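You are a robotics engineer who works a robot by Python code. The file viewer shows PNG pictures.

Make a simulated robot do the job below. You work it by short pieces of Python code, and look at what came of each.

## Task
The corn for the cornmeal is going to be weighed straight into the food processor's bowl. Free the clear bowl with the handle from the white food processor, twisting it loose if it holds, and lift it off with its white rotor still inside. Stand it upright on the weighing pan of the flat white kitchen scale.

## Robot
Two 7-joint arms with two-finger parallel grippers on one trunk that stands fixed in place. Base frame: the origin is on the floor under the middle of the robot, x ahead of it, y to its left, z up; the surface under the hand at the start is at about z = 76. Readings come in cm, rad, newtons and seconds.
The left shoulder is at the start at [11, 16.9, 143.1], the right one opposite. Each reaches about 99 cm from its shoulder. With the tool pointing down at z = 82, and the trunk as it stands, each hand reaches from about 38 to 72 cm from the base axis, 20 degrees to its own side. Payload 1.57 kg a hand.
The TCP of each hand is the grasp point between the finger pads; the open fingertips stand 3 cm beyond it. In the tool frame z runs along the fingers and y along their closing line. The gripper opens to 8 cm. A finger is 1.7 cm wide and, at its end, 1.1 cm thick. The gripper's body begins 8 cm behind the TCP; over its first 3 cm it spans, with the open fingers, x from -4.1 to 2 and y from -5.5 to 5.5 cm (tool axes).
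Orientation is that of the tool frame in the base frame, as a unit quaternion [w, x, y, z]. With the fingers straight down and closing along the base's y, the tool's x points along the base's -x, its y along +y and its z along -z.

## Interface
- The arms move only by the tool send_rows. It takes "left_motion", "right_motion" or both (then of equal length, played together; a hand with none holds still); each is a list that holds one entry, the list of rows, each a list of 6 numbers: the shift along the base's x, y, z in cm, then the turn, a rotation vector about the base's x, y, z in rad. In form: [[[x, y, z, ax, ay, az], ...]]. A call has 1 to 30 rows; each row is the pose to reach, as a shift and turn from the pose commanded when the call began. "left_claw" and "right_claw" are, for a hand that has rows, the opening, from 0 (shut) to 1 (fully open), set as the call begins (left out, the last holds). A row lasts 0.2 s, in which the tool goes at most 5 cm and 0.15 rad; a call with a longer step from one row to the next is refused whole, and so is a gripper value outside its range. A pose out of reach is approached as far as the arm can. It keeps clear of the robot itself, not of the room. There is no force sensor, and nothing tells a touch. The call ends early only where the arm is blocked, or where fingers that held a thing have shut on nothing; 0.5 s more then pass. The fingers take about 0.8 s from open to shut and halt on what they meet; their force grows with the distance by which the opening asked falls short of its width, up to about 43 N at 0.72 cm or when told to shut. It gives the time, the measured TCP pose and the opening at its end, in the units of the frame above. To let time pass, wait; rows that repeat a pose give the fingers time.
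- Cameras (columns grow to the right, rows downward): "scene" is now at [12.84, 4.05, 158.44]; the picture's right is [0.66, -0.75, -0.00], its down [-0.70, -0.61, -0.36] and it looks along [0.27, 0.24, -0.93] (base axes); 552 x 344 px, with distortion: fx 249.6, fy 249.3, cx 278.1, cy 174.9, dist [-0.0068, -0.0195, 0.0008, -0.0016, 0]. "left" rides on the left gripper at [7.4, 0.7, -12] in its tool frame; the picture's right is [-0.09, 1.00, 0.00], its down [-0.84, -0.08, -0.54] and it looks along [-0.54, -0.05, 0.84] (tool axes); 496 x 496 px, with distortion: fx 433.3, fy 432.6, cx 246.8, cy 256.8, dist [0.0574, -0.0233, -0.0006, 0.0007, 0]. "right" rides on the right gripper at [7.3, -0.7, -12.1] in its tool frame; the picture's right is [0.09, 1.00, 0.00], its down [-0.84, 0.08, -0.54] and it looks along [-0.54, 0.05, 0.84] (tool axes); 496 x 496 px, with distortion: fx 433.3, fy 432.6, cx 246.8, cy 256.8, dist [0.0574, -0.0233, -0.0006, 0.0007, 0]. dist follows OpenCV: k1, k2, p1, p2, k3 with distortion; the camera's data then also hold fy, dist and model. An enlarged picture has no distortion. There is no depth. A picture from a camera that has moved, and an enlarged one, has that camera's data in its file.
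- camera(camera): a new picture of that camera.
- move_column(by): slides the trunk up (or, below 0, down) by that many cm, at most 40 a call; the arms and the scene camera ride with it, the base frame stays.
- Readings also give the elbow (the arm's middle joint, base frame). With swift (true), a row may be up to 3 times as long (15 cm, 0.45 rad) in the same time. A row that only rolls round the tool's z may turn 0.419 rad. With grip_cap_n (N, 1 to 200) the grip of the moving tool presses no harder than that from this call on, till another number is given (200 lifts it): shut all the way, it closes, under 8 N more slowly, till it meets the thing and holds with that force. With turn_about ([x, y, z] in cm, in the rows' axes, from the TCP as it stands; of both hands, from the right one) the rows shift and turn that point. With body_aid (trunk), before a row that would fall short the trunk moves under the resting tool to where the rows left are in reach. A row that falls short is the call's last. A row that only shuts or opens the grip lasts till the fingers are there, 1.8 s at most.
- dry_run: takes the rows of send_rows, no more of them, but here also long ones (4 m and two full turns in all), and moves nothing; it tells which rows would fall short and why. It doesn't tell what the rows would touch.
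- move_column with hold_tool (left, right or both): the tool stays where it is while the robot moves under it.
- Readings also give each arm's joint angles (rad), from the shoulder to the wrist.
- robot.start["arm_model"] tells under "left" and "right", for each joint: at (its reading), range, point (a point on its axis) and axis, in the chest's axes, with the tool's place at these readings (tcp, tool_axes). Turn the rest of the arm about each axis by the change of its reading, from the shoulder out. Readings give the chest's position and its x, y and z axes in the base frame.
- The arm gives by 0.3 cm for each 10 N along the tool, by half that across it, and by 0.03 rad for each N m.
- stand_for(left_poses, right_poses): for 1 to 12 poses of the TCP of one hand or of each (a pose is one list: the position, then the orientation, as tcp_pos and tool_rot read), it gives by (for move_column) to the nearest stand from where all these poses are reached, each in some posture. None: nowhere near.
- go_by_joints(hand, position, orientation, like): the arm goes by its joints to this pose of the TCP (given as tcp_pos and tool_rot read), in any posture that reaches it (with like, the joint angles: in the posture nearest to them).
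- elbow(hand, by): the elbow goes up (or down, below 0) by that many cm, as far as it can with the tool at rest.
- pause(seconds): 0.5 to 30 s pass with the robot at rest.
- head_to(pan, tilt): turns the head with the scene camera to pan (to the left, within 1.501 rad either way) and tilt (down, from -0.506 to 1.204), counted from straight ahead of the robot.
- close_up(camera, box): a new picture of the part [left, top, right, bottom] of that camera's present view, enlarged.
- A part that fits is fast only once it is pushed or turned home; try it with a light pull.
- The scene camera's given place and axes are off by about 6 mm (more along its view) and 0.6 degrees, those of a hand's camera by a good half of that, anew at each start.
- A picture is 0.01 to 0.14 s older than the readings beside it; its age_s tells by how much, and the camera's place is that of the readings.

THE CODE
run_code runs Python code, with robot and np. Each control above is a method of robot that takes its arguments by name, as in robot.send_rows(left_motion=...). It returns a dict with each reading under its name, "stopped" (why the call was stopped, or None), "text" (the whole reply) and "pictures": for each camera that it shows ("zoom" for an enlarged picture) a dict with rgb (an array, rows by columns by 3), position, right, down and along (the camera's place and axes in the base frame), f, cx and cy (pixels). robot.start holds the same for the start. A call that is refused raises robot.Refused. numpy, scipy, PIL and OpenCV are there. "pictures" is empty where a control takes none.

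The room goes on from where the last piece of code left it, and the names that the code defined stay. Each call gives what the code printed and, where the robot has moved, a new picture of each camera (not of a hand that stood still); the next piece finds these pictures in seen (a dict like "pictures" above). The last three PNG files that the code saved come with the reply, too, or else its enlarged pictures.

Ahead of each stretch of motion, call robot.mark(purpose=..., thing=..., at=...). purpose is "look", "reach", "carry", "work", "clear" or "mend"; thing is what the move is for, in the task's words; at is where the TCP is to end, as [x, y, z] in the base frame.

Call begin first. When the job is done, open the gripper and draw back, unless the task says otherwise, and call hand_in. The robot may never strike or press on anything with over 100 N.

Request:
begin()

```text
The code runs in /workdir/runs/start0.
clock: 0.0
left_tcp_pos: [48.97, 51.85, 96.75]
left_tool_rot: [-0.001, 0.0, 1.0, -0.001]
left_opening: 7.97
left_joint angles: [-0.037, 0.281, 0.637, 0.229, 0.806, -0.688, -0.688]
left_elbow: [33.79, 39.82, 118.77]
right_tcp_pos: [66.39, 2.15, 102.52]
right_tool_rot: [0.0, -0.001, 1.0, -0.001]
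right_opening: 8.0
right_joint angles: [-0.942, 0.6, 0.419, -0.044, -0.171, -0.518, 0.119]
right_elbow: [47.11, -0.22, 132.37]
trunk travel left (down, up): [-74.4, 14.6]
chest position: [0.41, 0.24, 134.58]
chest axes: [[1.0, 0.0, -0.003], [0.0, 1.0, -0.0014], [0.003, 0.0014, 1.0]]
head pan, tilt: [0.719, 1.201]
at 0 s; pictures: scene, right, left
```

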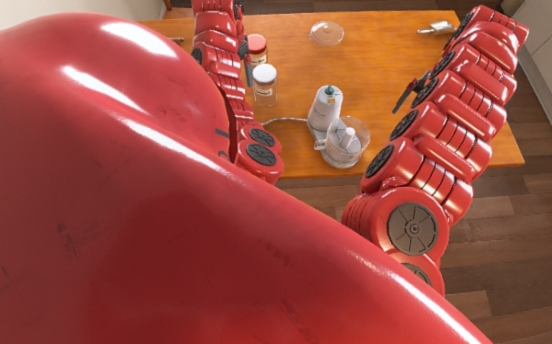

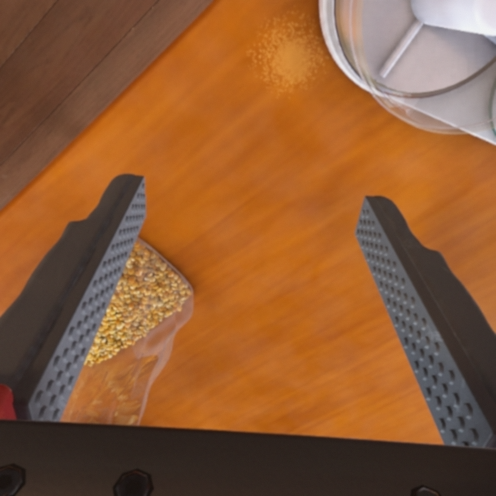

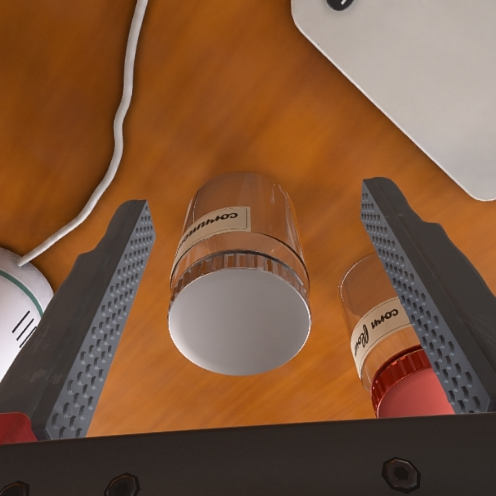

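```python
from PIL import Image
import cv2
print(robot.start.keys())
print(robot.start['text'])
print(robot.start['arm_model'])
for k,p in robot.start['pictures'].items():
    print(k,{a:b for a,b in p.items() if a!='rgb'})
r=robot.close_up(camera='scene',box=[290,75,390,175])
p=r['pictures']['zoom']; print({a:b for a,b in p.items() if a!='rgb'},p['rgb'].shape)
Z1=p
```

```text
dict_keys(['stopped', 'text', 'clock', 'left_tcp_pos', 'left_tool_rot', 'left_opening', 'left_joint angles', 'left_elbow', 'right_tcp_pos', 'right_tool_rot', 'right_opening', 'right_joint angles', 'right_elbow', 'trunk travel left (down, up)', 'chest position', 'chest axes', 'head pan, tilt', 'pictures', 'arm_model'])
clock: 0.0
left_tcp_pos: [48.97, 51.85, 96.75]
left_tool_rot: [-0.001, 0.0, 1.0, -0.001]
left_opening: 7.97
left_joint angles: [-0.037, 0.281, 0.637, 0.229, 0.806, -0.688, -0.688]
left_elbow: [33.79, 39.82, 118.77]
right_tcp_pos: [66.39, 2.15, 102.52]
right_tool_rot: [0.0, -0.001, 1.0, -0.001]
right_opening: 8.0
right_joint angles: [-0.942, 0.6, 0.419, -0.044, -0.171, -0.518, 0.119]
right_elbow: [47.11, -0.22, 132.37]
trunk travel left (down, up): [-74.4, 14.6]
chest position: [0.41, 0.24, 134.58]
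chest axes: [[1.0, 0.0, -0.003], [0.0, 1.0, -0.0014], [0.003, 0.0014, 1.0]]
head pan, tilt: [0.719, 1.201]
{'left': {'at': [-0.03718, 0.28135, 0.63722, 0.22829, 0.80704, -0.68731, -0.68766], 'range': [[-2.46091, 2.46091], [-0.41888, 0.64577], [-0.62832, 0.62832], [-0.29671, 0.64577], [-2.86234, 2.86234], [-0.68068, 0.68068], [-3.00197, 3.00197]], 'point': [[10.58, 16.73, 8.61], [15.3, 16.59, -10.28], [23.2, 19.73, -17.15], [33.49, 39.44, -15.57], [37.4, 42.65, -12.83], [48.33, 51.61, -15.77], [48.36, 51.62, -21.77]], 'axis': [[-0.003, -0.0014, 1.0], [-0.1116, -2.9979, -0.0046], [1.3238, -0.0516, 1.4983], [2.8208, -1.2699, -2.5358], [-0.6793, -0.5588, -0.4758], [1.9035, -2.3188, 0.0057], [-0.005, -0.0016, 1.0]], 'slides': [False, False, False, False, False, False, False], 'tcp': [48.43, 51.65, -37.27], 'tool_axes': [[-1.0, 0.0002, -0.005], [0.0002, 1.0, 0.0016], [0.005, 0.0016, -1.0]]}, 'right': {'at': [-0.94213, 0.60074, 0.41836, -0.04276, -0.17087, -0.51801, 0.11938], 'range': [[-2.46091, 2.46091], [-0.41888, 0.64577], [-0.62832, 0.62832], [-0.29671, 0.64577], [-2.86234, 2.86234], [-0.68068, 0.68068], [-3.00197, 3.00197]], 'point': [[10.58, -17.14, 8.56], [15.69, -10.14, -6.74], [23.89, -2.85, -4.18], [46.67, -0.49, -2.01], [52.38, 0.2, -2.08], [65.59, 1.82, -10.03], [65.62, 1.83, -16.03]], 'axis': [[0.003, 0.0014, -1.0], [2.4264, -1.7642, 0.0047], [0.2756, 0.374, -1.9453], [0.4692, -3.9128, -0.6857], [0.9926, 0.121, -0.0113], [0.363, -2.978, -0.004], [0.005, 0.002, -1.0]], 'slides': [False, False, False, False, False, False, False], 'tcp': [65.7, 1.86, -31.53], 'tool_axes': [[-1.0, -0.0019, -0.005], [-0.002, 1.0, 0.0019], [0.005, 0.002, -1.0]]}}
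scene {'position': array([ 12.84,   4.05, 158.44]), 'right': array([ 0.6591, -0.7521, -0.0009]), 'down': array([-0.702 , -0.6148, -0.3594]), 'along': array([ 0.2698,  0.2375, -0.9332]), 'f': 249.6, 'cx': 278.1, 'cy': 174.9, 'fy': 249.3, 'dist': array([-0.0068, -0.0195,  0.0008, -0.0016,  0.    ]), 'model': 'radial', 'age_s': 0.022}
right {'position': array([ 58.92,   1.65, 114.66]), 'right': array([-9.380e-02,  9.956e-01, -4.000e-04]), 'down': array([0.8382, 0.0792, 0.5396]), 'along': array([ 0.5373,  0.0503, -0.8419]), 'f': 433.3, 'cx': 246.8, 'cy': 256.8, 'fy': 432.6, 'dist': array([ 0.0574, -0.0233, -0.0006,  0.0007,  0.    ]), 'model': 'radial', 'age_s': 0.04}
left {'position': array([ 41.76,  52.63, 108.63]), 'right': array([9.240e-02, 9.957e-01, 8.000e-04]), 'down': array([ 0.8364, -0.0781,  0.5425]), 'along': array([ 0.5403, -0.0494, -0.84  ]), 'f': 433.3, 'cx': 246.8, 'cy': 256.8, 'fy': 432.6, 'dist': array([ 0.0574, -0.0233, -0.0006,  0.0007,  0.    ]), 'model': 'radial', 'age_s': 0.046}
{'position': array([ 12.84,   4.05, 158.44]), 'right': array([ 0.6591, -0.7521, -0.0009]), 'down': array([-0.702 , -0.6148, -0.3594]), 'along': array([ 0.2698,  0.2375, -0.9332]), 'f': 857.5, 'cx': 61.5, 'cy': 346.2, 'age_s': 0.022} (347, 552, 3)
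at 0 s; pictures: 002_zoom.png
```

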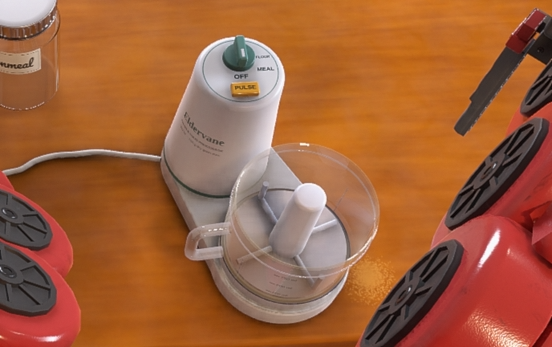

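```python
def save(p,name,scale=1):
    im=Image.fromarray(p['rgb'].astype(np.uint8))
    if scale!=1: im=im.resize((int(im.width*scale),int(im.height*scale)),Image.LANCZOS)
    im.save(name)
def zoom(cam,box,name=None,scale=2):
    p=robot.close_up(camera=cam,box=box)['pictures']['zoom']
    if name: save(p,name,scale)
    return p
Z2=zoom('scene',[305,120,385,172],'z2.png',2)
print({a:b for a,b in Z2.items() if a!='rgb'},Z2['rgb'].shape)
S0=robot.start['pictures']['scene'];L0=robot.start['pictures']['left'];R0=robot.start['pictures']['right']
save(S0,'s0.png',2.5)
Z3=zoom('right',[296,0,496,200],'z3.png',2)
print({a:b for a,b in Z3.items() if a!='rgb'},Z3['rgb'].shape)
```

```text
{'position': array([ 12.84,   4.05, 158.44]), 'right': array([ 0.6591, -0.7521, -0.0009]), 'down': array([-0.702 , -0.6148, -0.3594]), 'along': array([ 0.2698,  0.2375, -0.9332]), 'f': 1651.6, 'cx': -168.5, 'cy': 365.4, 'age_s': 0.022} (347, 552, 3)
{'position': array([ 58.92,   1.65, 114.66]), 'right': array([-9.380e-02,  9.956e-01, -4.000e-04]), 'down': array([0.8382, 0.0792, 0.5396]), 'along': array([ 0.5373,  0.0503, -0.8419]), 'f': 1092.2, 'cx': -121.5, 'cy': 636.5, 'age_s': 0.04} (496, 496, 3)
at 0 s; pictures: z2.png, s0.png, z3.png
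```

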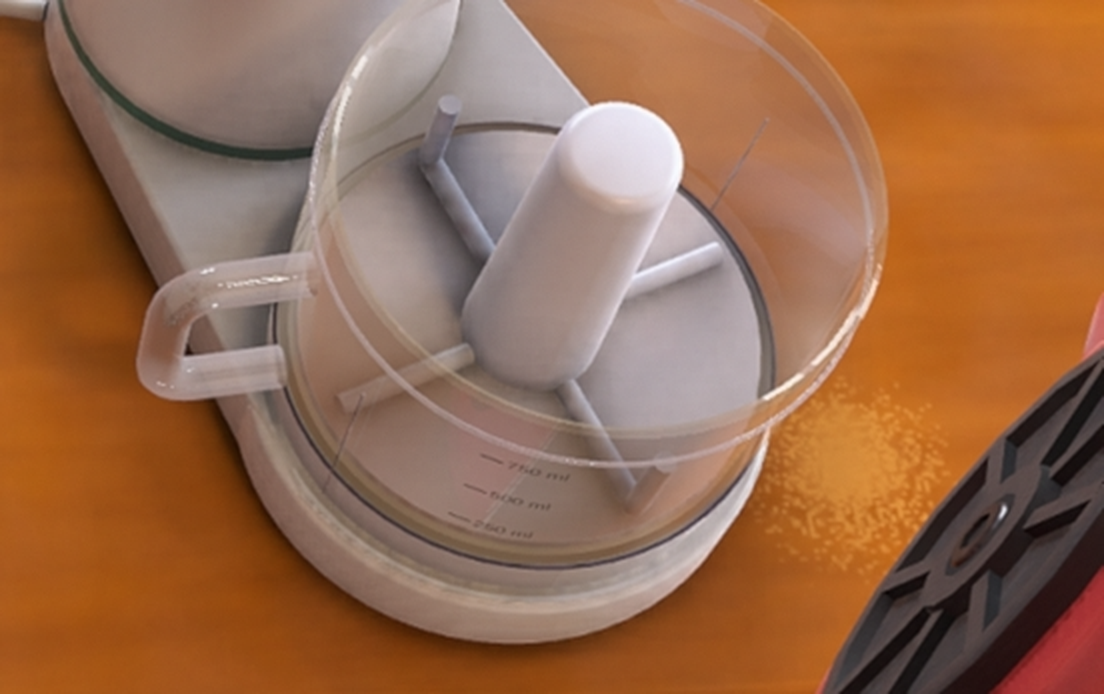

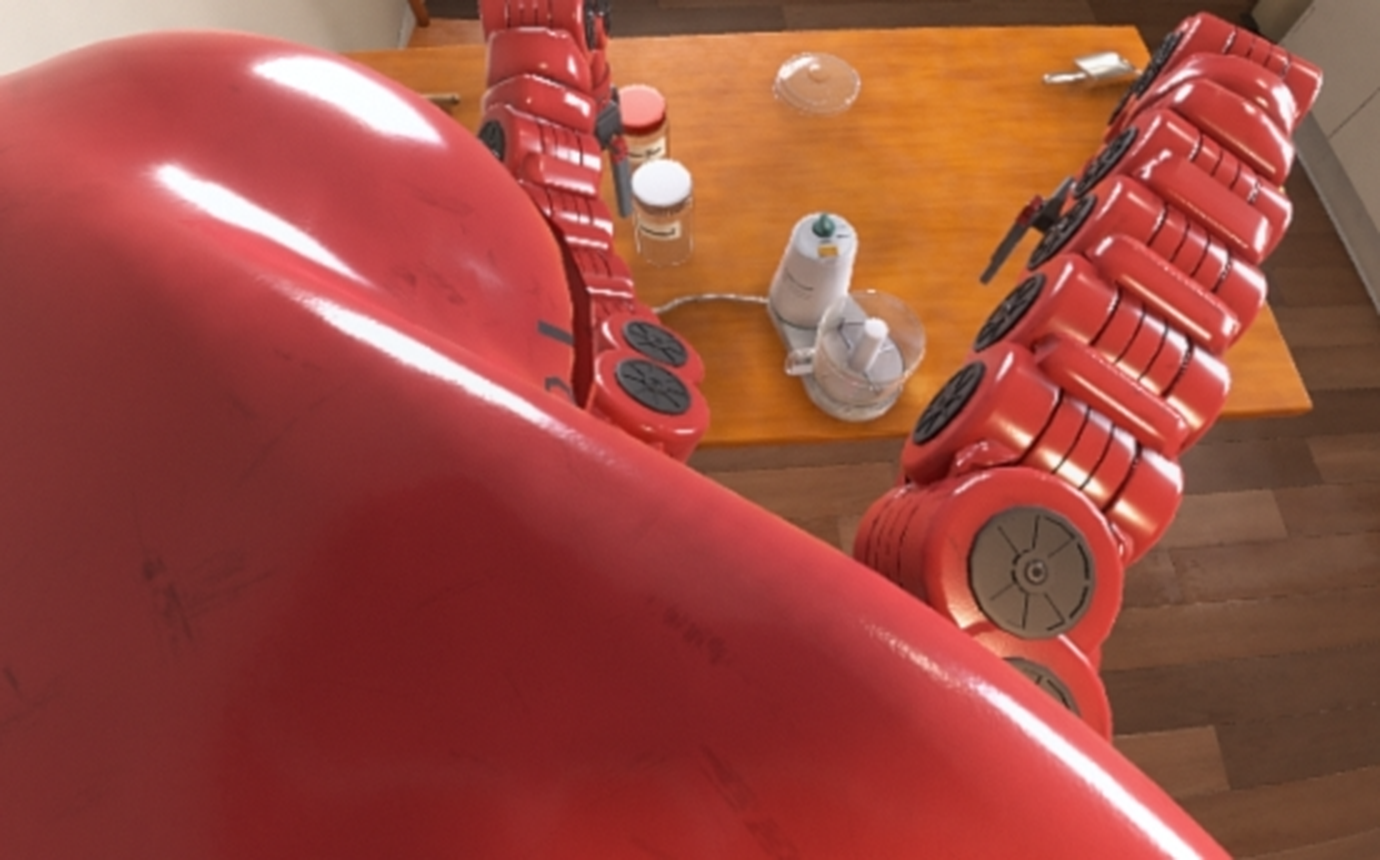

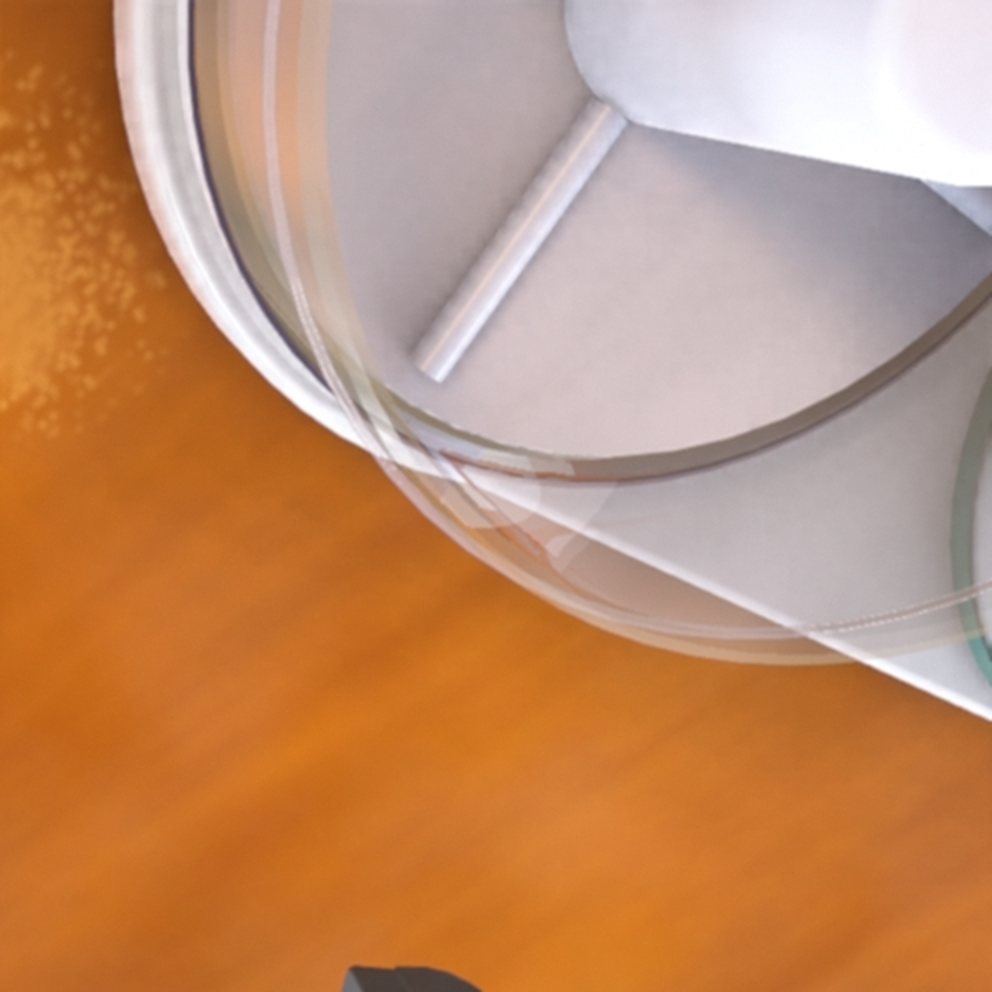

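```python
from scipy.spatial.transform import Rotation as Rot
from scipy.optimize import least_squares
np.set_printoptions(precision=3,suppress=True)
def ray(p,u,v):
    if 'dist' in p and p.get('dist') is not None:
        K=np.array([[p['f'],0,p['cx']],[0,p.get('fy',p['f']),p['cy']],[0,0,1.]])
        x,y=cv2.undistortPoints(np.array([[[u,v]]],float),K,np.array(p['dist'],float))[0,0]
    else:
        x,y=(u-p['cx'])/p['f'],(v-p['cy'])/p['f']
    d=p['along']+x*p['right']+y*p['down']
    return np.array(p['position'],float),d/np.linalg.norm(d)
def atz(p,u,v,z):
    o,d=ray(p,u,v); return o+d*(z-o[2])/d[2]
def proj(p,X):
    X=np.atleast_2d(X)-p['position']
    c=np.stack([X@p['right'],X@p['down'],X@p['along']],1)
    if 'dist' in p and p.get('dist') is not None:
        K=np.array([[p['f'],0,p['cx']],[0,p.get('fy',p['f']),p['cy']],[0,0,1.]])
        return cv2.projectPoints(c,np.zeros(3),np.zeros(3),K,np.array(p['dist'],float))[0][:,0]
    return np.stack([c[:,0]/c[:,2]*p['f']+p['cx'],c[:,1]/c[:,2]*p['f']+p['cy']],1)
def tri(*obs):
    A=np.zeros((3,3));b=np.zeros(3);rs=[ray(*o) for o in obs]
    for o,d in rs:
        M=np.eye(3)-np.outer(d,d);A+=M;b+=M@o
    X=np.linalg.solve(A,b)
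    return X,[np.linalg.norm(np.cross(X-o,d)) for o,d in rs]
print('arm end',tri((Z2,718/2,253/2),(Z3,428/2,368/2)))
print('cornmeal',tri((Z2,850/2,468/2),(R0,289,55)))
print('cord entry',tri((Z1,162,159),(L0,22,262)))
# rim
rimZ2=np.array([(313,180),(322,120),(350,60),(390,10),(780,15),(830,70),(868,140),(886,220),(876,290),(840,355),(780,415),(700,452),(600,467),(500,445),(420,395),(360,335),(325,270)])/2
rimZ3=np.array([(268,50),(275,180),(300,300),(345,410),(420,510),(520,590),(650,645),(780,665),(900,655)])/2
def circres(c,sets):
    out=[]
    for p,pts in sets:
        for u,v in pts:
            X=atz(p,u,v,c[2]); out.append(np.hypot(X[0]-c[0],X[1]-c[1])-c[3])
    return out
s=least_squares(circres,[50,14,90,7],args=([(Z2,rimZ2),(Z3,rimZ3)],)); print('rim',s.x,np.round(s.fun,2))
for z in (88,90,92,94): print(z,'rotor top',atz(Z2,620/2,155/2,z))
for z in (78,79,80,81,82):print(z,'rotor bottom',atz(Z2,530/2,325/2,z))
for z in (82,84,86,88,90):print(z,'handle',atz(Z2,312/2,275/2,z),atz(Z2,175/2,295/2,z),atz(Z2,285/2,367/2,z),atz(Z2,160/2,378/2,z))
for z in (76,77.5,78.5):
    print(z,'scale',[atz(L0,u,v,z) for u,v in [(291,0),(293,25),(470,195),(495,201),(340,3)]])
print('jar',tri((S0,265,73.5),(L0,239,320)))
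for z in (95,98,101): print('tower top',atz(Z1,241,68,z))
print('tower base',atz(Z1,216,155,80))
print('table edges',[atz(S0,u/2.5,v/2.5,76) for u,v in [(700,445),(1310,408),(1135,27),(400,50)]])
```

```text
arm end (array([63.95 , 11.718, 81.107]), [np.float64(0.11494320870610039), np.float64(0.11494320870610772)])
cornmeal (array([63.927,  5.511, 76.25 ]), [np.float64(0.005896393404450329), np.float64(0.005896393404453222)])
cord entry (array([60.861, 31.199, 76.68 ]), [np.float64(0.14711771339573224), np.float64(0.14711771339572144)])
rim [58.75  14.089 87.874  7.076] [-0.19 -0.2  -0.17 -0.03  0.21  0.05 -0.05 -0.05 -0.09 -0.15 -0.05  0.05
  0.25  0.26  0.11  0.06 -0.02 -0.12 -0.13 -0.1  -0.06 -0.04 -0.01  0.06
  0.17  0.24]
88 rotor top [60.009 14.305 88.   ]
90 rotor top [58.67  14.013 90.   ]
92 rotor top [57.33  13.722 92.   ]
94 rotor top [55.991 13.431 94.   ]
78 rotor bottom [60.694 14.509 78.   ]
79 rotor bottom [60.099 14.379 79.   ]
80 rotor bottom [59.504 14.249 80.   ]
81 rotor bottom [58.909 14.119 81.   ]
82 rotor bottom [58.314 13.989 82.   ]
82 handle [55.754 19.148 82.   ] [52.925 21.482 82.   ] [53.141 18.041 82.   ] [50.759 20.279 82.   ]
84 handle [54.631 18.753 84.   ] [51.876 21.026 84.   ] [52.087 17.675 84.   ] [49.766 19.854 84.   ]
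86 handle [53.508 18.358 86.   ] [50.828 20.57  86.   ] [51.032 17.309 86.   ] [48.774 19.429 86.   ]
88 handle [52.386 17.963 88.   ] [49.779 20.114 88.   ] [49.978 16.943 88.   ] [47.782 19.005 88.   ]
90 handle [51.263 17.568 90.   ] [48.73  19.658 90.   ] [48.923 16.577 90.   ] [46.79 18.58 90.  ]
76 scale [array([43.51, 55.33, 76.  ]), array([44.912, 55.416, 76.   ]), array([58.491, 69.258, 76.   ]), array([59.236, 71.342, 76.   ]), array([43.984, 58.448, 76.   ])]
77.5 scale [array([43.43 , 55.205, 77.5  ]), array([44.767, 55.288, 77.5  ]), array([57.721, 68.494, 77.5  ]), array([58.433, 70.482, 77.5  ]), array([43.882, 58.181, 77.5  ])]
78.5 scale [array([43.376, 55.123, 78.5  ]), array([44.67 , 55.203, 78.5  ]), array([57.209, 67.984, 78.5  ]), array([57.897, 69.908, 78.5  ]), array([43.814, 58.002, 78.5  ])]
jar (array([58.848, 50.603, 88.999]), [np.float64(0.030729538318103468), np.float64(0.03072953831811473)])
tower top [62.201 25.761 95.   ]
tower top [59.867 24.734 98.   ]
tower top [ 57.532  23.707 101.   ]
tower base [62.951 26.029 80.   ]
table edges [array([36.234, 23.755, 76.   ]), array([100.645, -40.8  ,  76.   ]), array([159.347,  16.915,  76.   ]), array([ 59.099, 118.758,  76.   ])]
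at 0 s; pictures: none, as the robot has not moved
```

```python
Z4=zoom('left',[266,0,496,230],'z4.png',2)
Z5=zoom('scene',[295,80,375,132],'z5.png',2)
Z6=zoom('scene',[305,130,345,156],'z6.png',2)
def Rtool(xang):
    a=np.radians(xang); x=np.array([np.cos(a),np.sin(a),0]); z=np.array([0,0,-1.]); return Rot.from_matrix(np.stack([x,np.cross(z,x),z],1))
def q(R):
    x,y,z,w=R.as_quat(); return [w,x,y,z]
def fromq(qq): return Rot.from_quat([qq[1],qq[2],qq[3],qq[0]])
C=np.array([58.75,14.09])
def hp(a,z,r=10.0,c=None):
    c=C if c is None else c
    return [c[0]+r*np.cos(np.radians(a)),c[1]+r*np.sin(np.radians(a)),z]
poses=[hp(141,95)+q(Rtool(141)),hp(141,84.5)+q(Rtool(141)),hp(171,84.5)+q(Rtool(171)),hp(171,96)+q(Rtool(171)),hp(220,95,c=[47,70])+q(Rtool(220)),hp(220,83,c=[47,70])+q(Rtool(220))]
poses=[[float(x) for x in p] for p in poses]
print(robot.stand_for(left_poses=poses)['text'])
for p in poses: print(np.round(p,2),robot.stand_for(left_poses=[p])['text'])
```

```text
by: None
[50.98 20.38 95.    0.    0.33  0.94  0.  ] by: 10.0
[50.98 20.38 84.5   0.    0.33  0.94  0.  ] by: 0.0
[48.87 15.65 84.5   0.    0.08  1.    0.  ] by: 0.0
[48.87 15.65 96.    0.    0.08  1.    0.  ] by: 10.0
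[39.34 63.57 95.    0.   -0.34  0.94  0.  ] by: 0.0
[39.34 63.57 83.    0.   -0.34  0.94  0.  ] by: -10.0
at 0 s; pictures: scene, z4.png, z5.png, z6.png
```

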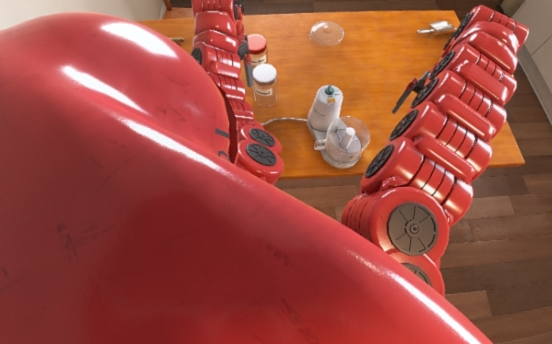

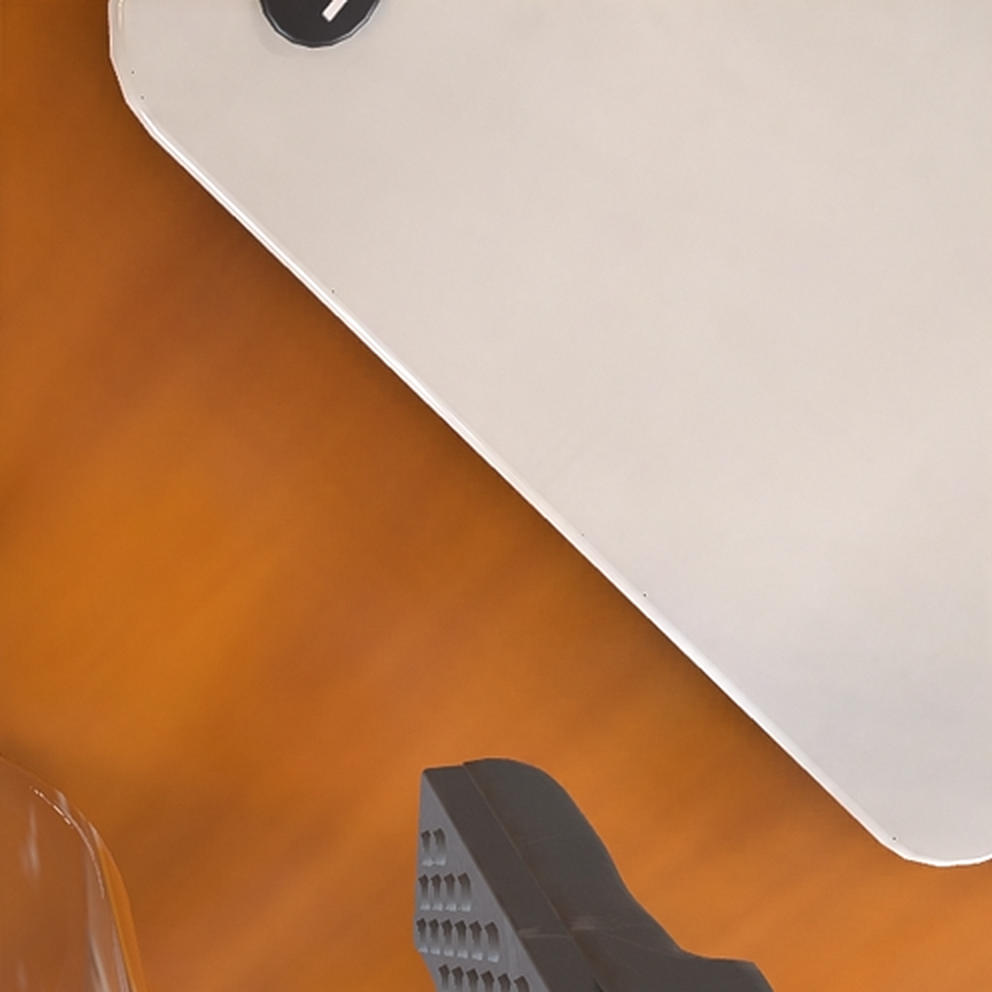

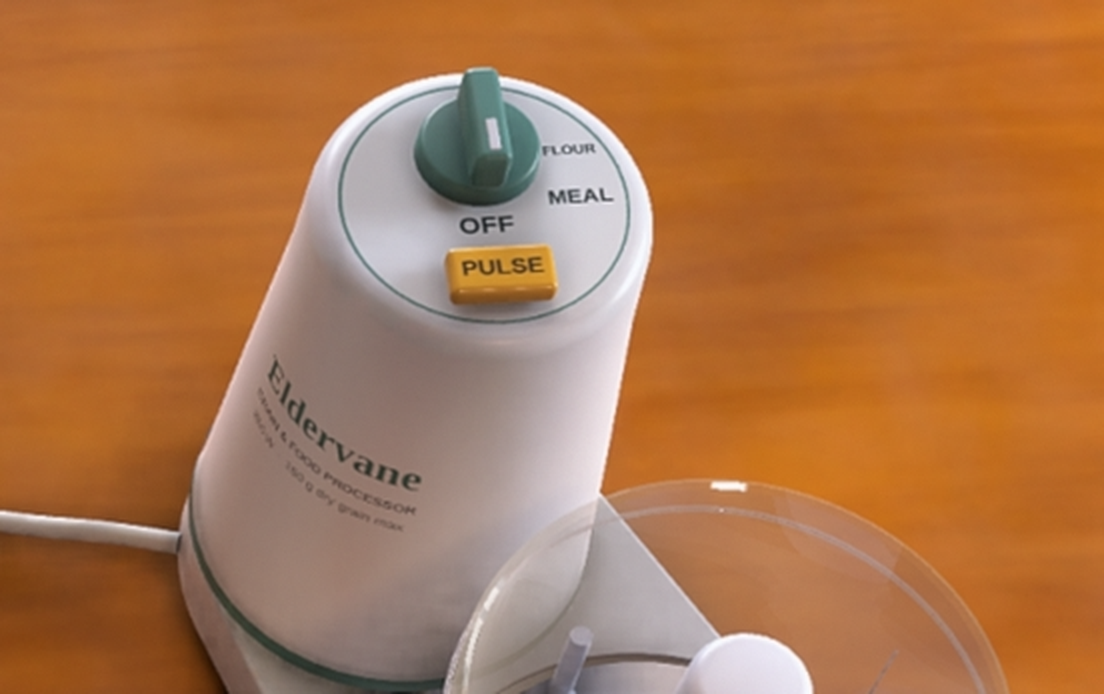

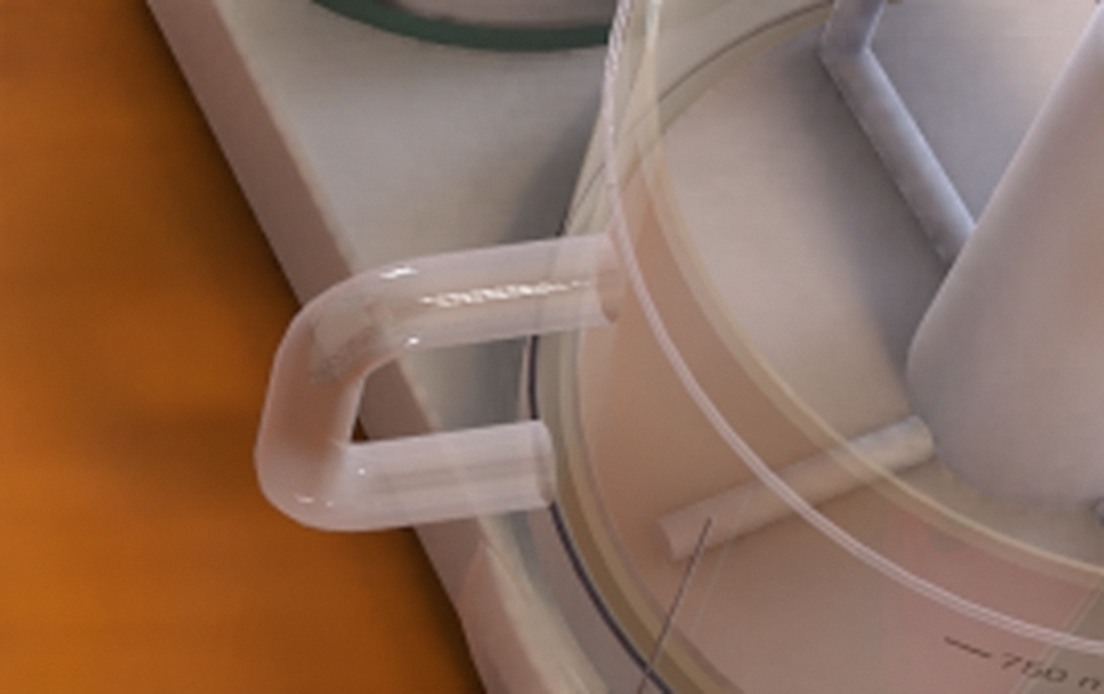

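```python
AM=robot.start['arm_model']
st=robot.start
def fk(hand,qj,chest=None,axes=None,pts=False):
    m=AM[hand]; R=np.eye(3); t=np.zeros(3); P=[]
    for i in range(7):
        p=np.array(m['point'][i]); a=np.array(m['axis'][i])
        P.append(R@p+t)
        Ri=Rot.from_rotvec(a*(qj[i]-m['at'][i])).as_matrix(); ti=p-Ri@p
        t=R@ti+t; R=R@Ri
    ch=np.array(st['chest position'] if chest is None else chest); A=np.array(st['chest axes'] if axes is None else axes).T
    pos=ch+A@(R@np.array(m['tcp'])+t); RR=A@R@np.array(m['tool_axes']).T
    if pts: return pos,RR,[ch+A@x for x in P]
    return pos,RR
print(fk('left',st['left_joint angles'],pts=True))
def Rt(xang,tilt):
    # tool x outward at azimuth xang; fingers lean toward the bowl by tilt
    return Rtool(xang)*Rot.from_rotvec([0,-np.radians(tilt),0])
print(Rt(180,30).as_matrix())
for tilt in (15,25,35,45,60):
    poses=[hp(141,93,13)+q(Rt(141,tilt)),hp(141,84.5)+q(Rt(141,tilt)),hp(171,84.5)+q(Rt(171,tilt)),hp(171,96)+q(Rt(171,tilt)),hp(115,84.5)+q(Rt(115,tilt)),hp(115,96)+q(Rt(115,tilt)),hp(220,95,c=[47,70])+q(Rt(220,tilt)),hp(220,83,c=[47,70])+q(Rt(220,tilt))]
    poses=[[float(x) for x in p] for p in poses]
    print(tilt,robot.stand_for(left_poses=poses)['text'],[robot.stand_for(left_poses=[p])['text'] for p in poses])
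```

```text
(array([48.692, 51.843, 97.087]), array([[-1.   ,  0.002, -0.   ],
       [ 0.002,  1.   ,  0.001],
       [ 0.   ,  0.001, -1.   ]]), [array([ 11.016,  16.982, 143.135]), array([ 15.679,  16.816, 124.231]), array([ 23.551,  19.949, 117.325]), array([ 33.85,  39.66, 118.83]), array([ 37.775,  42.861, 121.559]), array([ 48.707,  51.808, 118.588]), array([ 48.705,  51.817, 112.587])])
[[-0.866  0.     0.5  ]
 [ 0.     1.    -0.   ]
 [-0.5    0.    -0.866]]
15 by: 0.0 ['by: 0.0', 'by: 0.0', 'by: 0.0', 'by: 0.0', 'by: 0.0', 'by: 0.0', 'by: 0.0', 'by: -10.0']
25 by: 10.0 ['by: 0.0', 'by: 0.0', 'by: 0.0', 'by: 10.0', 'by: 0.0', 'by: 0.0', 'by: 0.0', 'by: 0.0']
35 by: 10.0 ['by: 0.0', 'by: 0.0', 'by: 0.0', 'by: 10.0', 'by: 0.0', 'by: 0.0', 'by: 0.0', 'by: 0.0']
45 by: 10.0 ['by: 0.0', 'by: 0.0', 'by: 0.0', 'by: 10.0', 'by: 0.0', 'by: 0.0', 'by: 0.0', 'by: 0.0']
60 by: 10.0 ['by: 0.0', 'by: 0.0', 'by: 0.0', 'by: 10.0', 'by: -10.0', 'by: 0.0', 'by: 0.0', 'by: 0.0']
at 0 s; pictures: scene
```

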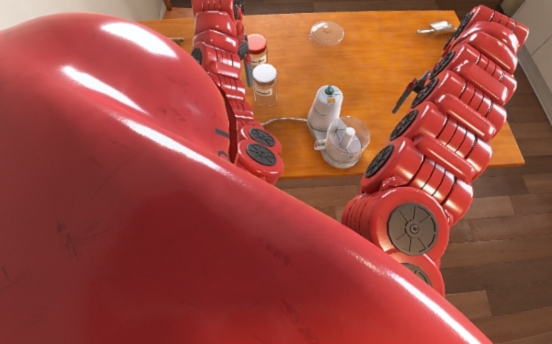

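```python
from scipy.optimize import minimize
rng=np.array(AM['left']['range']); mag=np.linalg.norm(np.array(AM['left']['axis']),axis=1)
def best_margin(pos,R,dz=0,q0=None):
    q0=np.array(st['left_joint angles'] if q0 is None else q0)
    Rm=R.as_matrix(); ch=np.array(st['chest position'])+[0,0,dz]
    def eq(x):
        p,RR=fk('left',x[:7],ch); return np.r_[(p-pos)/30,Rot.from_matrix(RR@Rm.T).as_rotvec()]
    def ineq(x): return np.r_[(x[:7]-rng[:,0])*mag-x[7],(rng[:,1]-x[:7])*mag-x[7]]
    s=minimize(lambda x:-x[7]+0.002*np.sum(((x[:7]-q0)*mag)**2),np.r_[q0,0],constraints=[{'type':'eq','fun':eq},{'type':'ineq','fun':ineq}],method='SLSQP',options={'maxiter':100})
    return (s.x[7] if np.abs(eq(s.x)).max()<1e-3 else -9),s.x[:7]
cur_p=np.array(st['left_tcp_pos']);cur_R=fromq(st['left_tool_rot'])
def rows_of(poses,p0=None,R0=None):
    p0=cur_p if p0 is None else p0; R0=cur_R if R0 is None else R0
    return [[float(x) for x in np.r_[np.array(p)-p0,(R*R0.inv()).as_rotvec()]] for p,R in poses]
for tilt in (15,22,30,40):
    P=[(hp(141,93,13),Rt(141,tilt)),(hp(141,84.5),Rt(141,tilt)),(hp(165,84.5),Rt(165,tilt)),(hp(165,95),Rt(165,tilt)),([42,32,94],Rt(180,tilt)),([38,50,92],Rt(210,tilt)),(hp(220,90,c=[47,70]),Rt(220,tilt)),(hp(220,83,c=[47,70]),Rt(220,tilt))]
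    for dz in (0,5):
        print(tilt,dz,np.round([best_margin(np.array(p),R,dz)[0] for p,R in P],2))
    print(robot.dry_run(left_motion=[rows_of(P)])['text'])
```

```text
15 0 [0.1  0.24 0.19 0.03 0.01 0.09 0.25 0.45]
15 5 [ 0.17  0.34 -0.45  0.09  0.04  0.18  0.39  0.75]
left hand would fall short: row 1, 5, 6 (row 1: joint 3, 6 at its end (1 is at the shoulder); short by 29.7 cm and 0.733 rad; another posture of the arm reaches the last pose; with body_aid the robot looks for a place from which the rows are in reach)
22 0 [ 0.18  0.32  0.13 -0.01 -0.13  0.16  0.3   0.79]
22 5 [ 0.25 -0.37 -0.75  0.03 -0.08  0.24  0.73  0.67]
left hand would fall short: row 1, 4, 5, 6, 7 (row 1: joint 3, 6 at its end (1 is at the shoulder); short by 29.7 cm and 0.768 rad; another posture of the arm reaches the last pose; with body_aid the robot looks for a place from which the rows are in reach)
30 0 [ 0.16  0.37 -1.26 -1.41 -1.42  0.12  0.38  0.52]
30 5 [ 0.24 -0.36 -0.55 -1.44 -1.36  0.21  0.5   0.73]
left hand would fall short: row 1, 4, 5, 6, 7 (row 1: joint 3, 6 at its end (1 is at the shoulder); short by 29.7 cm and 0.855 rad; another posture of the arm reaches the last pose; with body_aid the robot looks for a place from which the rows are in reach)
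40 0 [ 0.14  0.39 -0.61 -1.61 -1.06 -1.2   0.5   0.69]
40 5 [ 0.25 -0.22 -9.   -0.93 -0.77 -0.96  0.63  0.87]
left hand would fall short: row 1, 4, 5, 6, 7 (row 1: joint 3, 6 at its end (1 is at the shoulder); short by 29.6 cm and 0.942 rad; another posture of the arm reaches the last pose; with body_aid the robot looks for a place from which the rows are in reach)
at 0 s; pictures: scene
```

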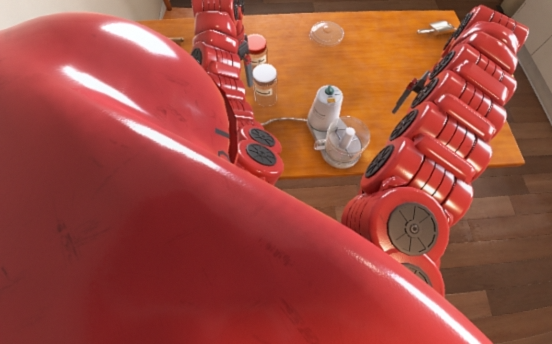

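```python
def multi(pos,R,dz=0,n=14,seed=0):
    rs=np.random.RandomState(seed); out=[]
    for i in range(n):
        q0=rng[:,0]+(rng[:,1]-rng[:,0])*rs.uniform(.15,.85,7)
        m,x=best_margin(np.array(pos),R,dz,q0)
        if m>-0.2 and not any(np.abs((x-y)*mag).max()<0.3 for _,y in out): out.append((m,x))
    return sorted(out,key=lambda t:-t[0])
tilt=15
P=[(hp(141,93,13),Rt(141,tilt)),(hp(141,84.5),Rt(141,tilt)),(hp(165,84.5),Rt(165,tilt)),(hp(165,95),Rt(165,tilt)),([42,32,94],Rt(180,tilt)),([38,50,92],Rt(210,tilt)),(hp(220,90,c=[47,70]),Rt(220,tilt)),(hp(220,83,c=[47,70]),Rt(220,tilt))]
for p,R in [(cur_p,cur_R)]+P:
    print(np.round(p,1))
    for m,x in multi(p,R): print('   ',round(m,2),np.round(x,2),'elbow',fk('left',x,pts=True)[2][3].round(0))
```

```text
[49.  51.8 96.8]
    0.49 [ 0.96  0.48 -0.2   0.02 -0.05 -0.52 -0.56] elbow [ 35.  43. 128.]
    0.04 [ 1.15  0.35 -0.3  -0.01  2.83  0.38  2.67] elbow [ 32.  43. 117.]
    0.01 [-0.05  0.29  0.63  0.21  0.75 -0.68 -0.72] elbow [ 35.  39. 119.]
[48.6 22.3 93. ]
    0.41 [-2.02 -0.28  0.42 -0.17 -0.28  0.54  1.98] elbow [ 32.  16. 102.]
    0.36 [ 0.62  0.07 -0.45  0.36  2.5   0.53  1.95] elbow [ 32.  16. 103.]
    -0.08 [ 0.44  0.15 -0.67  0.56 -1.39 -0.71 -1.71] elbow [ 35.   9. 114.]
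    -0.11 [ 0.78  0.51 -0.65 -0.32 -1.39 -0.    1.22] elbow [ 38.  20. 131.]
[51.  20.4 84.5]
    0.54 [ 0.61  0.43 -0.36 -0.16 -0.08 -0.16 -0.56] elbow [ 43.  27. 124.]
    0.29 [-0.98  0.26  0.48 -0.22 -1.39  0.25  1.04] elbow [ 42.   7. 114.]
    0.18 [ 2.28 -0.36 -0.46  0.08  0.74  0.29  2.03] elbow [ 29.  16. 107.]
    0.13 [ 0.42  0.42 -0.38 -0.26 -1.13 -0.04  0.72] elbow [ 44.  20. 124.]
    0.11 [ 0.49  0.08 -0.57  0.49 -0.99 -0.64 -1.47] elbow [ 33.  11. 107.]
[49.1 16.7 84.5]
    0.26 [-0.67 -0.09  0.5   0.38 -2.23  0.34 -2.75] elbow [ 29.  30. 101.]
    0.23 [-1.28  0.21  0.51 -0.24 -1.18  0.25  1.53] elbow [ 38.   1. 111.]
    0.17 [ 0.1   0.44 -0.09 -0.26  0.21 -0.02 -0.42] elbow [ 47.  21. 124.]
    0.15 [ 0.2   0.07 -0.55  0.56 -1.07 -0.63 -1.03] elbow [ 30.   5. 106.]
    0.11 [ 2.35 -0.27 -0.37 -0.07  0.57  0.34  2.89] elbow [ 25.  18. 101.]
    -0.03 [ 0.74  0.37 -0.65 -0.23 -1.2  -0.18  1.27] elbow [ 39.  20. 124.]
[49.1 16.7 95. ]
    0.09 [ 2.37 -0.33 -0.43 -0.13  0.49  0.47  2.91] elbow [ 28.  18. 105.]
    -0.02 [ 0.11  0.18 -0.64  0.59 -1.53 -0.69 -1.19] elbow [ 32.   3. 114.]
[42 32 94]
    -0.04 [ 0.55  0.18 -0.65  0.64 -1.64 -0.7  -1.56] elbow [ 36.  13. 115.]
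    -0.11 [ 1.03  0.54 -0.68 -0.32 -0.79 -0.02  1.12] elbow [ 35.  24. 132.]
[38 50 92]
    0.4 [ 1.42  0.51 -0.43 -0.17 -0.03 -0.2  -0.03] elbow [ 28.  44. 131.]
    0.37 [-1.26 -0.3   0.44 -0.12 -0.36  0.45  2.53] elbow [ 27.  32. 104.]
    0.1 [-0.22  0.4   0.58 -0.27 -1.69  0.14  1.42] elbow [ 40.  34. 124.]
    0.09 [ 0.61  0.15  0.58  0.54  1.36 -0.65  0.51] elbow [ 14.  47. 111.]
    0.06 [ 0.23 -0.03  0.6   0.36 -1.98  0.4  -2.94] elbow [ 16.  42. 106.]
    0.03 [ 1.17  0.15 -0.61  0.51 -1.22 -0.67 -1.06] elbow [ 33.  28. 112.]
[39.3 63.6 90. ]
    0.69 [ 1.4   0.41 -0.28  0.04 -0.14 -0.39 -0.15] elbow [ 25.  49. 122.]
    0.4 [ 1.54  0.29 -0.43  0.22 -0.46 -0.55 -0.29] elbow [ 24.  44. 114.]
    0.38 [ 0.27  0.19  0.44  0.08 -2.24  0.33  2.62] elbow [ 29.  42. 108.]
    0.25 [ 0.51  0.21  0.5   0.33  0.89 -0.6  -0.05] elbow [ 21.  47. 111.]
[39.3 63.6 83. ]
    0.89 [ 1.26  0.35 -0.18  0.08 -0.12 -0.38 -0.23] elbow [ 25.  48. 116.]
    0.64 [ 0.4   0.28  0.28 -0.09 -2.22  0.16  2.24] elbow [ 34.  42. 111.]
    0.45 [ 0.55  0.2   0.4   0.28  0.71 -0.53 -0.17] elbow [ 23.  46. 108.]
at 0 s; pictures: none, as the robot has not moved
```

```python
from scipy.spatial.transform import Slerp
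def interp(a,b,n):
    sl=Slerp([0,1],Rot.concatenate([a[1],b[1]]))
    return [(np.array(a[0])+(np.array(b[0])-np.array(a[0]))*s,sl(s)) for s in np.linspace(0,1,n+1)[1:]]
def fullpath(tilt,dz,aend=168):
    K=[((cur_p+[0,0,dz],cur_R),0),((hp(141,93,13),Rt(141,tilt)),8),((hp(141,84.5),Rt(141,tilt)),2),((hp(aend,84.5),Rt(aend,tilt)),3),((hp(aend,95),Rt(aend,tilt)),3),(([42,34,93],Rt(185,tilt)),3),(([38,50,92],Rt(210,tilt)),3),((hp(220,88,c=[47,70]),Rt(220,tilt)),3),((hp(220,83,c=[47,70]),Rt(220,tilt)),1),((hp(220,93,14,c=[47,70]),Rt(220,tilt)),2)]
    P=[]
    for (a,_),(b,n) in zip(K[:-1],K[1:]): P+=interp(a,b,n)
    return [(p-[0,0,dz],R) for p,R in P]
for dz in (6,10,14):
    for tilt in (0,10,20,30,40):
        print(dz,tilt,robot.dry_run(left_motion=[rows_of(fullpath(tilt,dz))])['text'][:200])
```

```text
6 0 left hand would fall short: row 1, 2, 3, 4, 5, 6 (row 1: joint 3, 6 at its end (1 is at the shoulder); short by 3.6 cm and 0.07 rad; another posture of the arm reaches the last pose; with body_aid the
6 10 left hand would fall short: row 1, 2, 3 (row 1: joint 3, 6 at its end (1 is at the shoulder); short by 3.6 cm and 0.087 rad; another posture of the arm reaches the last pose; with body_aid the robot l
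6 20 left hand would fall short: row 1, 2 (row 1: joint 3, 6 at its end (1 is at the shoulder); short by 3.6 cm and 0.087 rad; another posture of the arm reaches the last pose; with body_aid the robot look
6 30 left hand would fall short: row 1, 16, 17, 18, 19, 20 (row 1: joint 3, 6 at its end (1 is at the shoulder); short by 3.5 cm and 0.105 rad; another posture of the arm reaches the last pose; with body_a
6 40 left hand would fall short: row 16, 17, 18, 19, 20 (row 16: joint 4 at its end (1 is at the shoulder); short by 1.8 cm and 0.0 rad; another posture of the arm reaches the last pose; with body_aid the 
10 0 left hand would fall short: row 1, 2, 26 (row 1: joint 3, 6 at its end (1 is at the shoulder); short by 3.6 cm and 0.07 rad; another posture of the arm reaches the last pose; with body_aid the robot l
10 10 left hand would fall short: row 1 (row 1: joint 3, 6 at its end (1 is at the shoulder); short by 3.1 cm and 0.07 rad; another posture of the arm reaches the last pose; with body_aid the robot looks fo
10 20 every row is in reach
10 30 every row is in reach
10 40 every row is in reach
14 0 left hand would fall short: row 25, 26, 27 (row 25: the arm can't take that pose from this posture; short by 0.9 cm and 0.017 rad; another posture of the arm reaches the last pose; with body_aid the r
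14 10 left hand would fall short: row 26 (row 26: the arm can't take that pose from this posture; short by 0.7 cm and 0.0 rad; another posture of the arm reaches the last pose; with body_aid the robot looks
14 20 every row is in reach
14 30 every row is in reach
14 40 every row is in reach
at 0 s; pictures: scene
```

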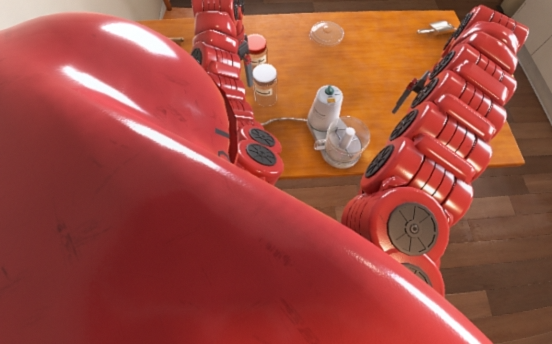

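```python
robot.mark(purpose='reach',thing='clear bowl with the handle',at=[49.0,51.9,108.8])
r=robot.move_column(by=12)
print(r['text']); last=r
```

```text
clock: 2.2
left_tcp_pos: [49.05, 51.97, 108.75]
left_tool_rot: [-0.001, 0.0, 1.0, -0.001]
left_opening: 7.97
left_joint angles: [-0.04, 0.281, 0.639, 0.227, 0.806, -0.688, -0.689]
left_elbow: [34.01, 39.37, 130.68]
right_tcp_pos: [66.37, 2.19, 114.44]
right_tool_rot: [-0.001, -0.001, 1.0, -0.001]
right_opening: 8.0
right_joint angles: [-0.939, 0.602, 0.415, -0.045, -0.173, -0.517, 0.122]
right_elbow: [46.89, -0.17, 144.24]
trunk travel left (down, up): [-86.4, 2.6]
chest position: [0.48, 0.22, 146.49]
chest axes: [[1.0, 0.0, -0.0032], [0.0, 1.0, -0.0014], [0.0032, 0.0014, 1.0]]
head pan, tilt: [0.719, 1.201]
at 2 s; pictures: scene, right, left
```

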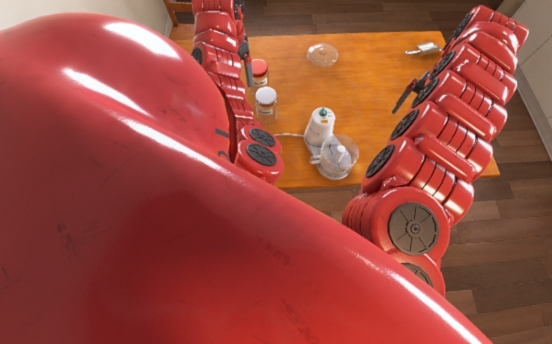

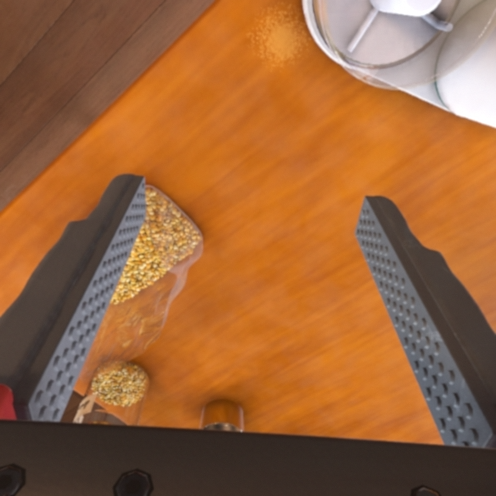

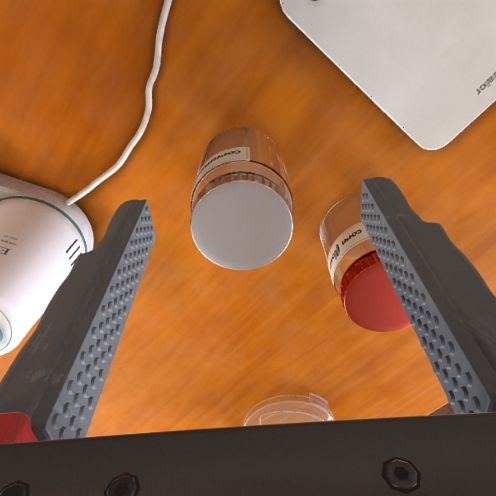

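```python
L1=seen['left'];S1=seen['scene'];R1=seen['right']
Z7=zoom('left',[266,0,496,230],'z7.png',2)
Z8=zoom('scene',[295,125,375,177],'z8.png',2)
Z9=zoom('right',[296,0,496,200],'z9.png',2)
```

```text
at 2 s; pictures: z7.png, z8.png, z9.png
```

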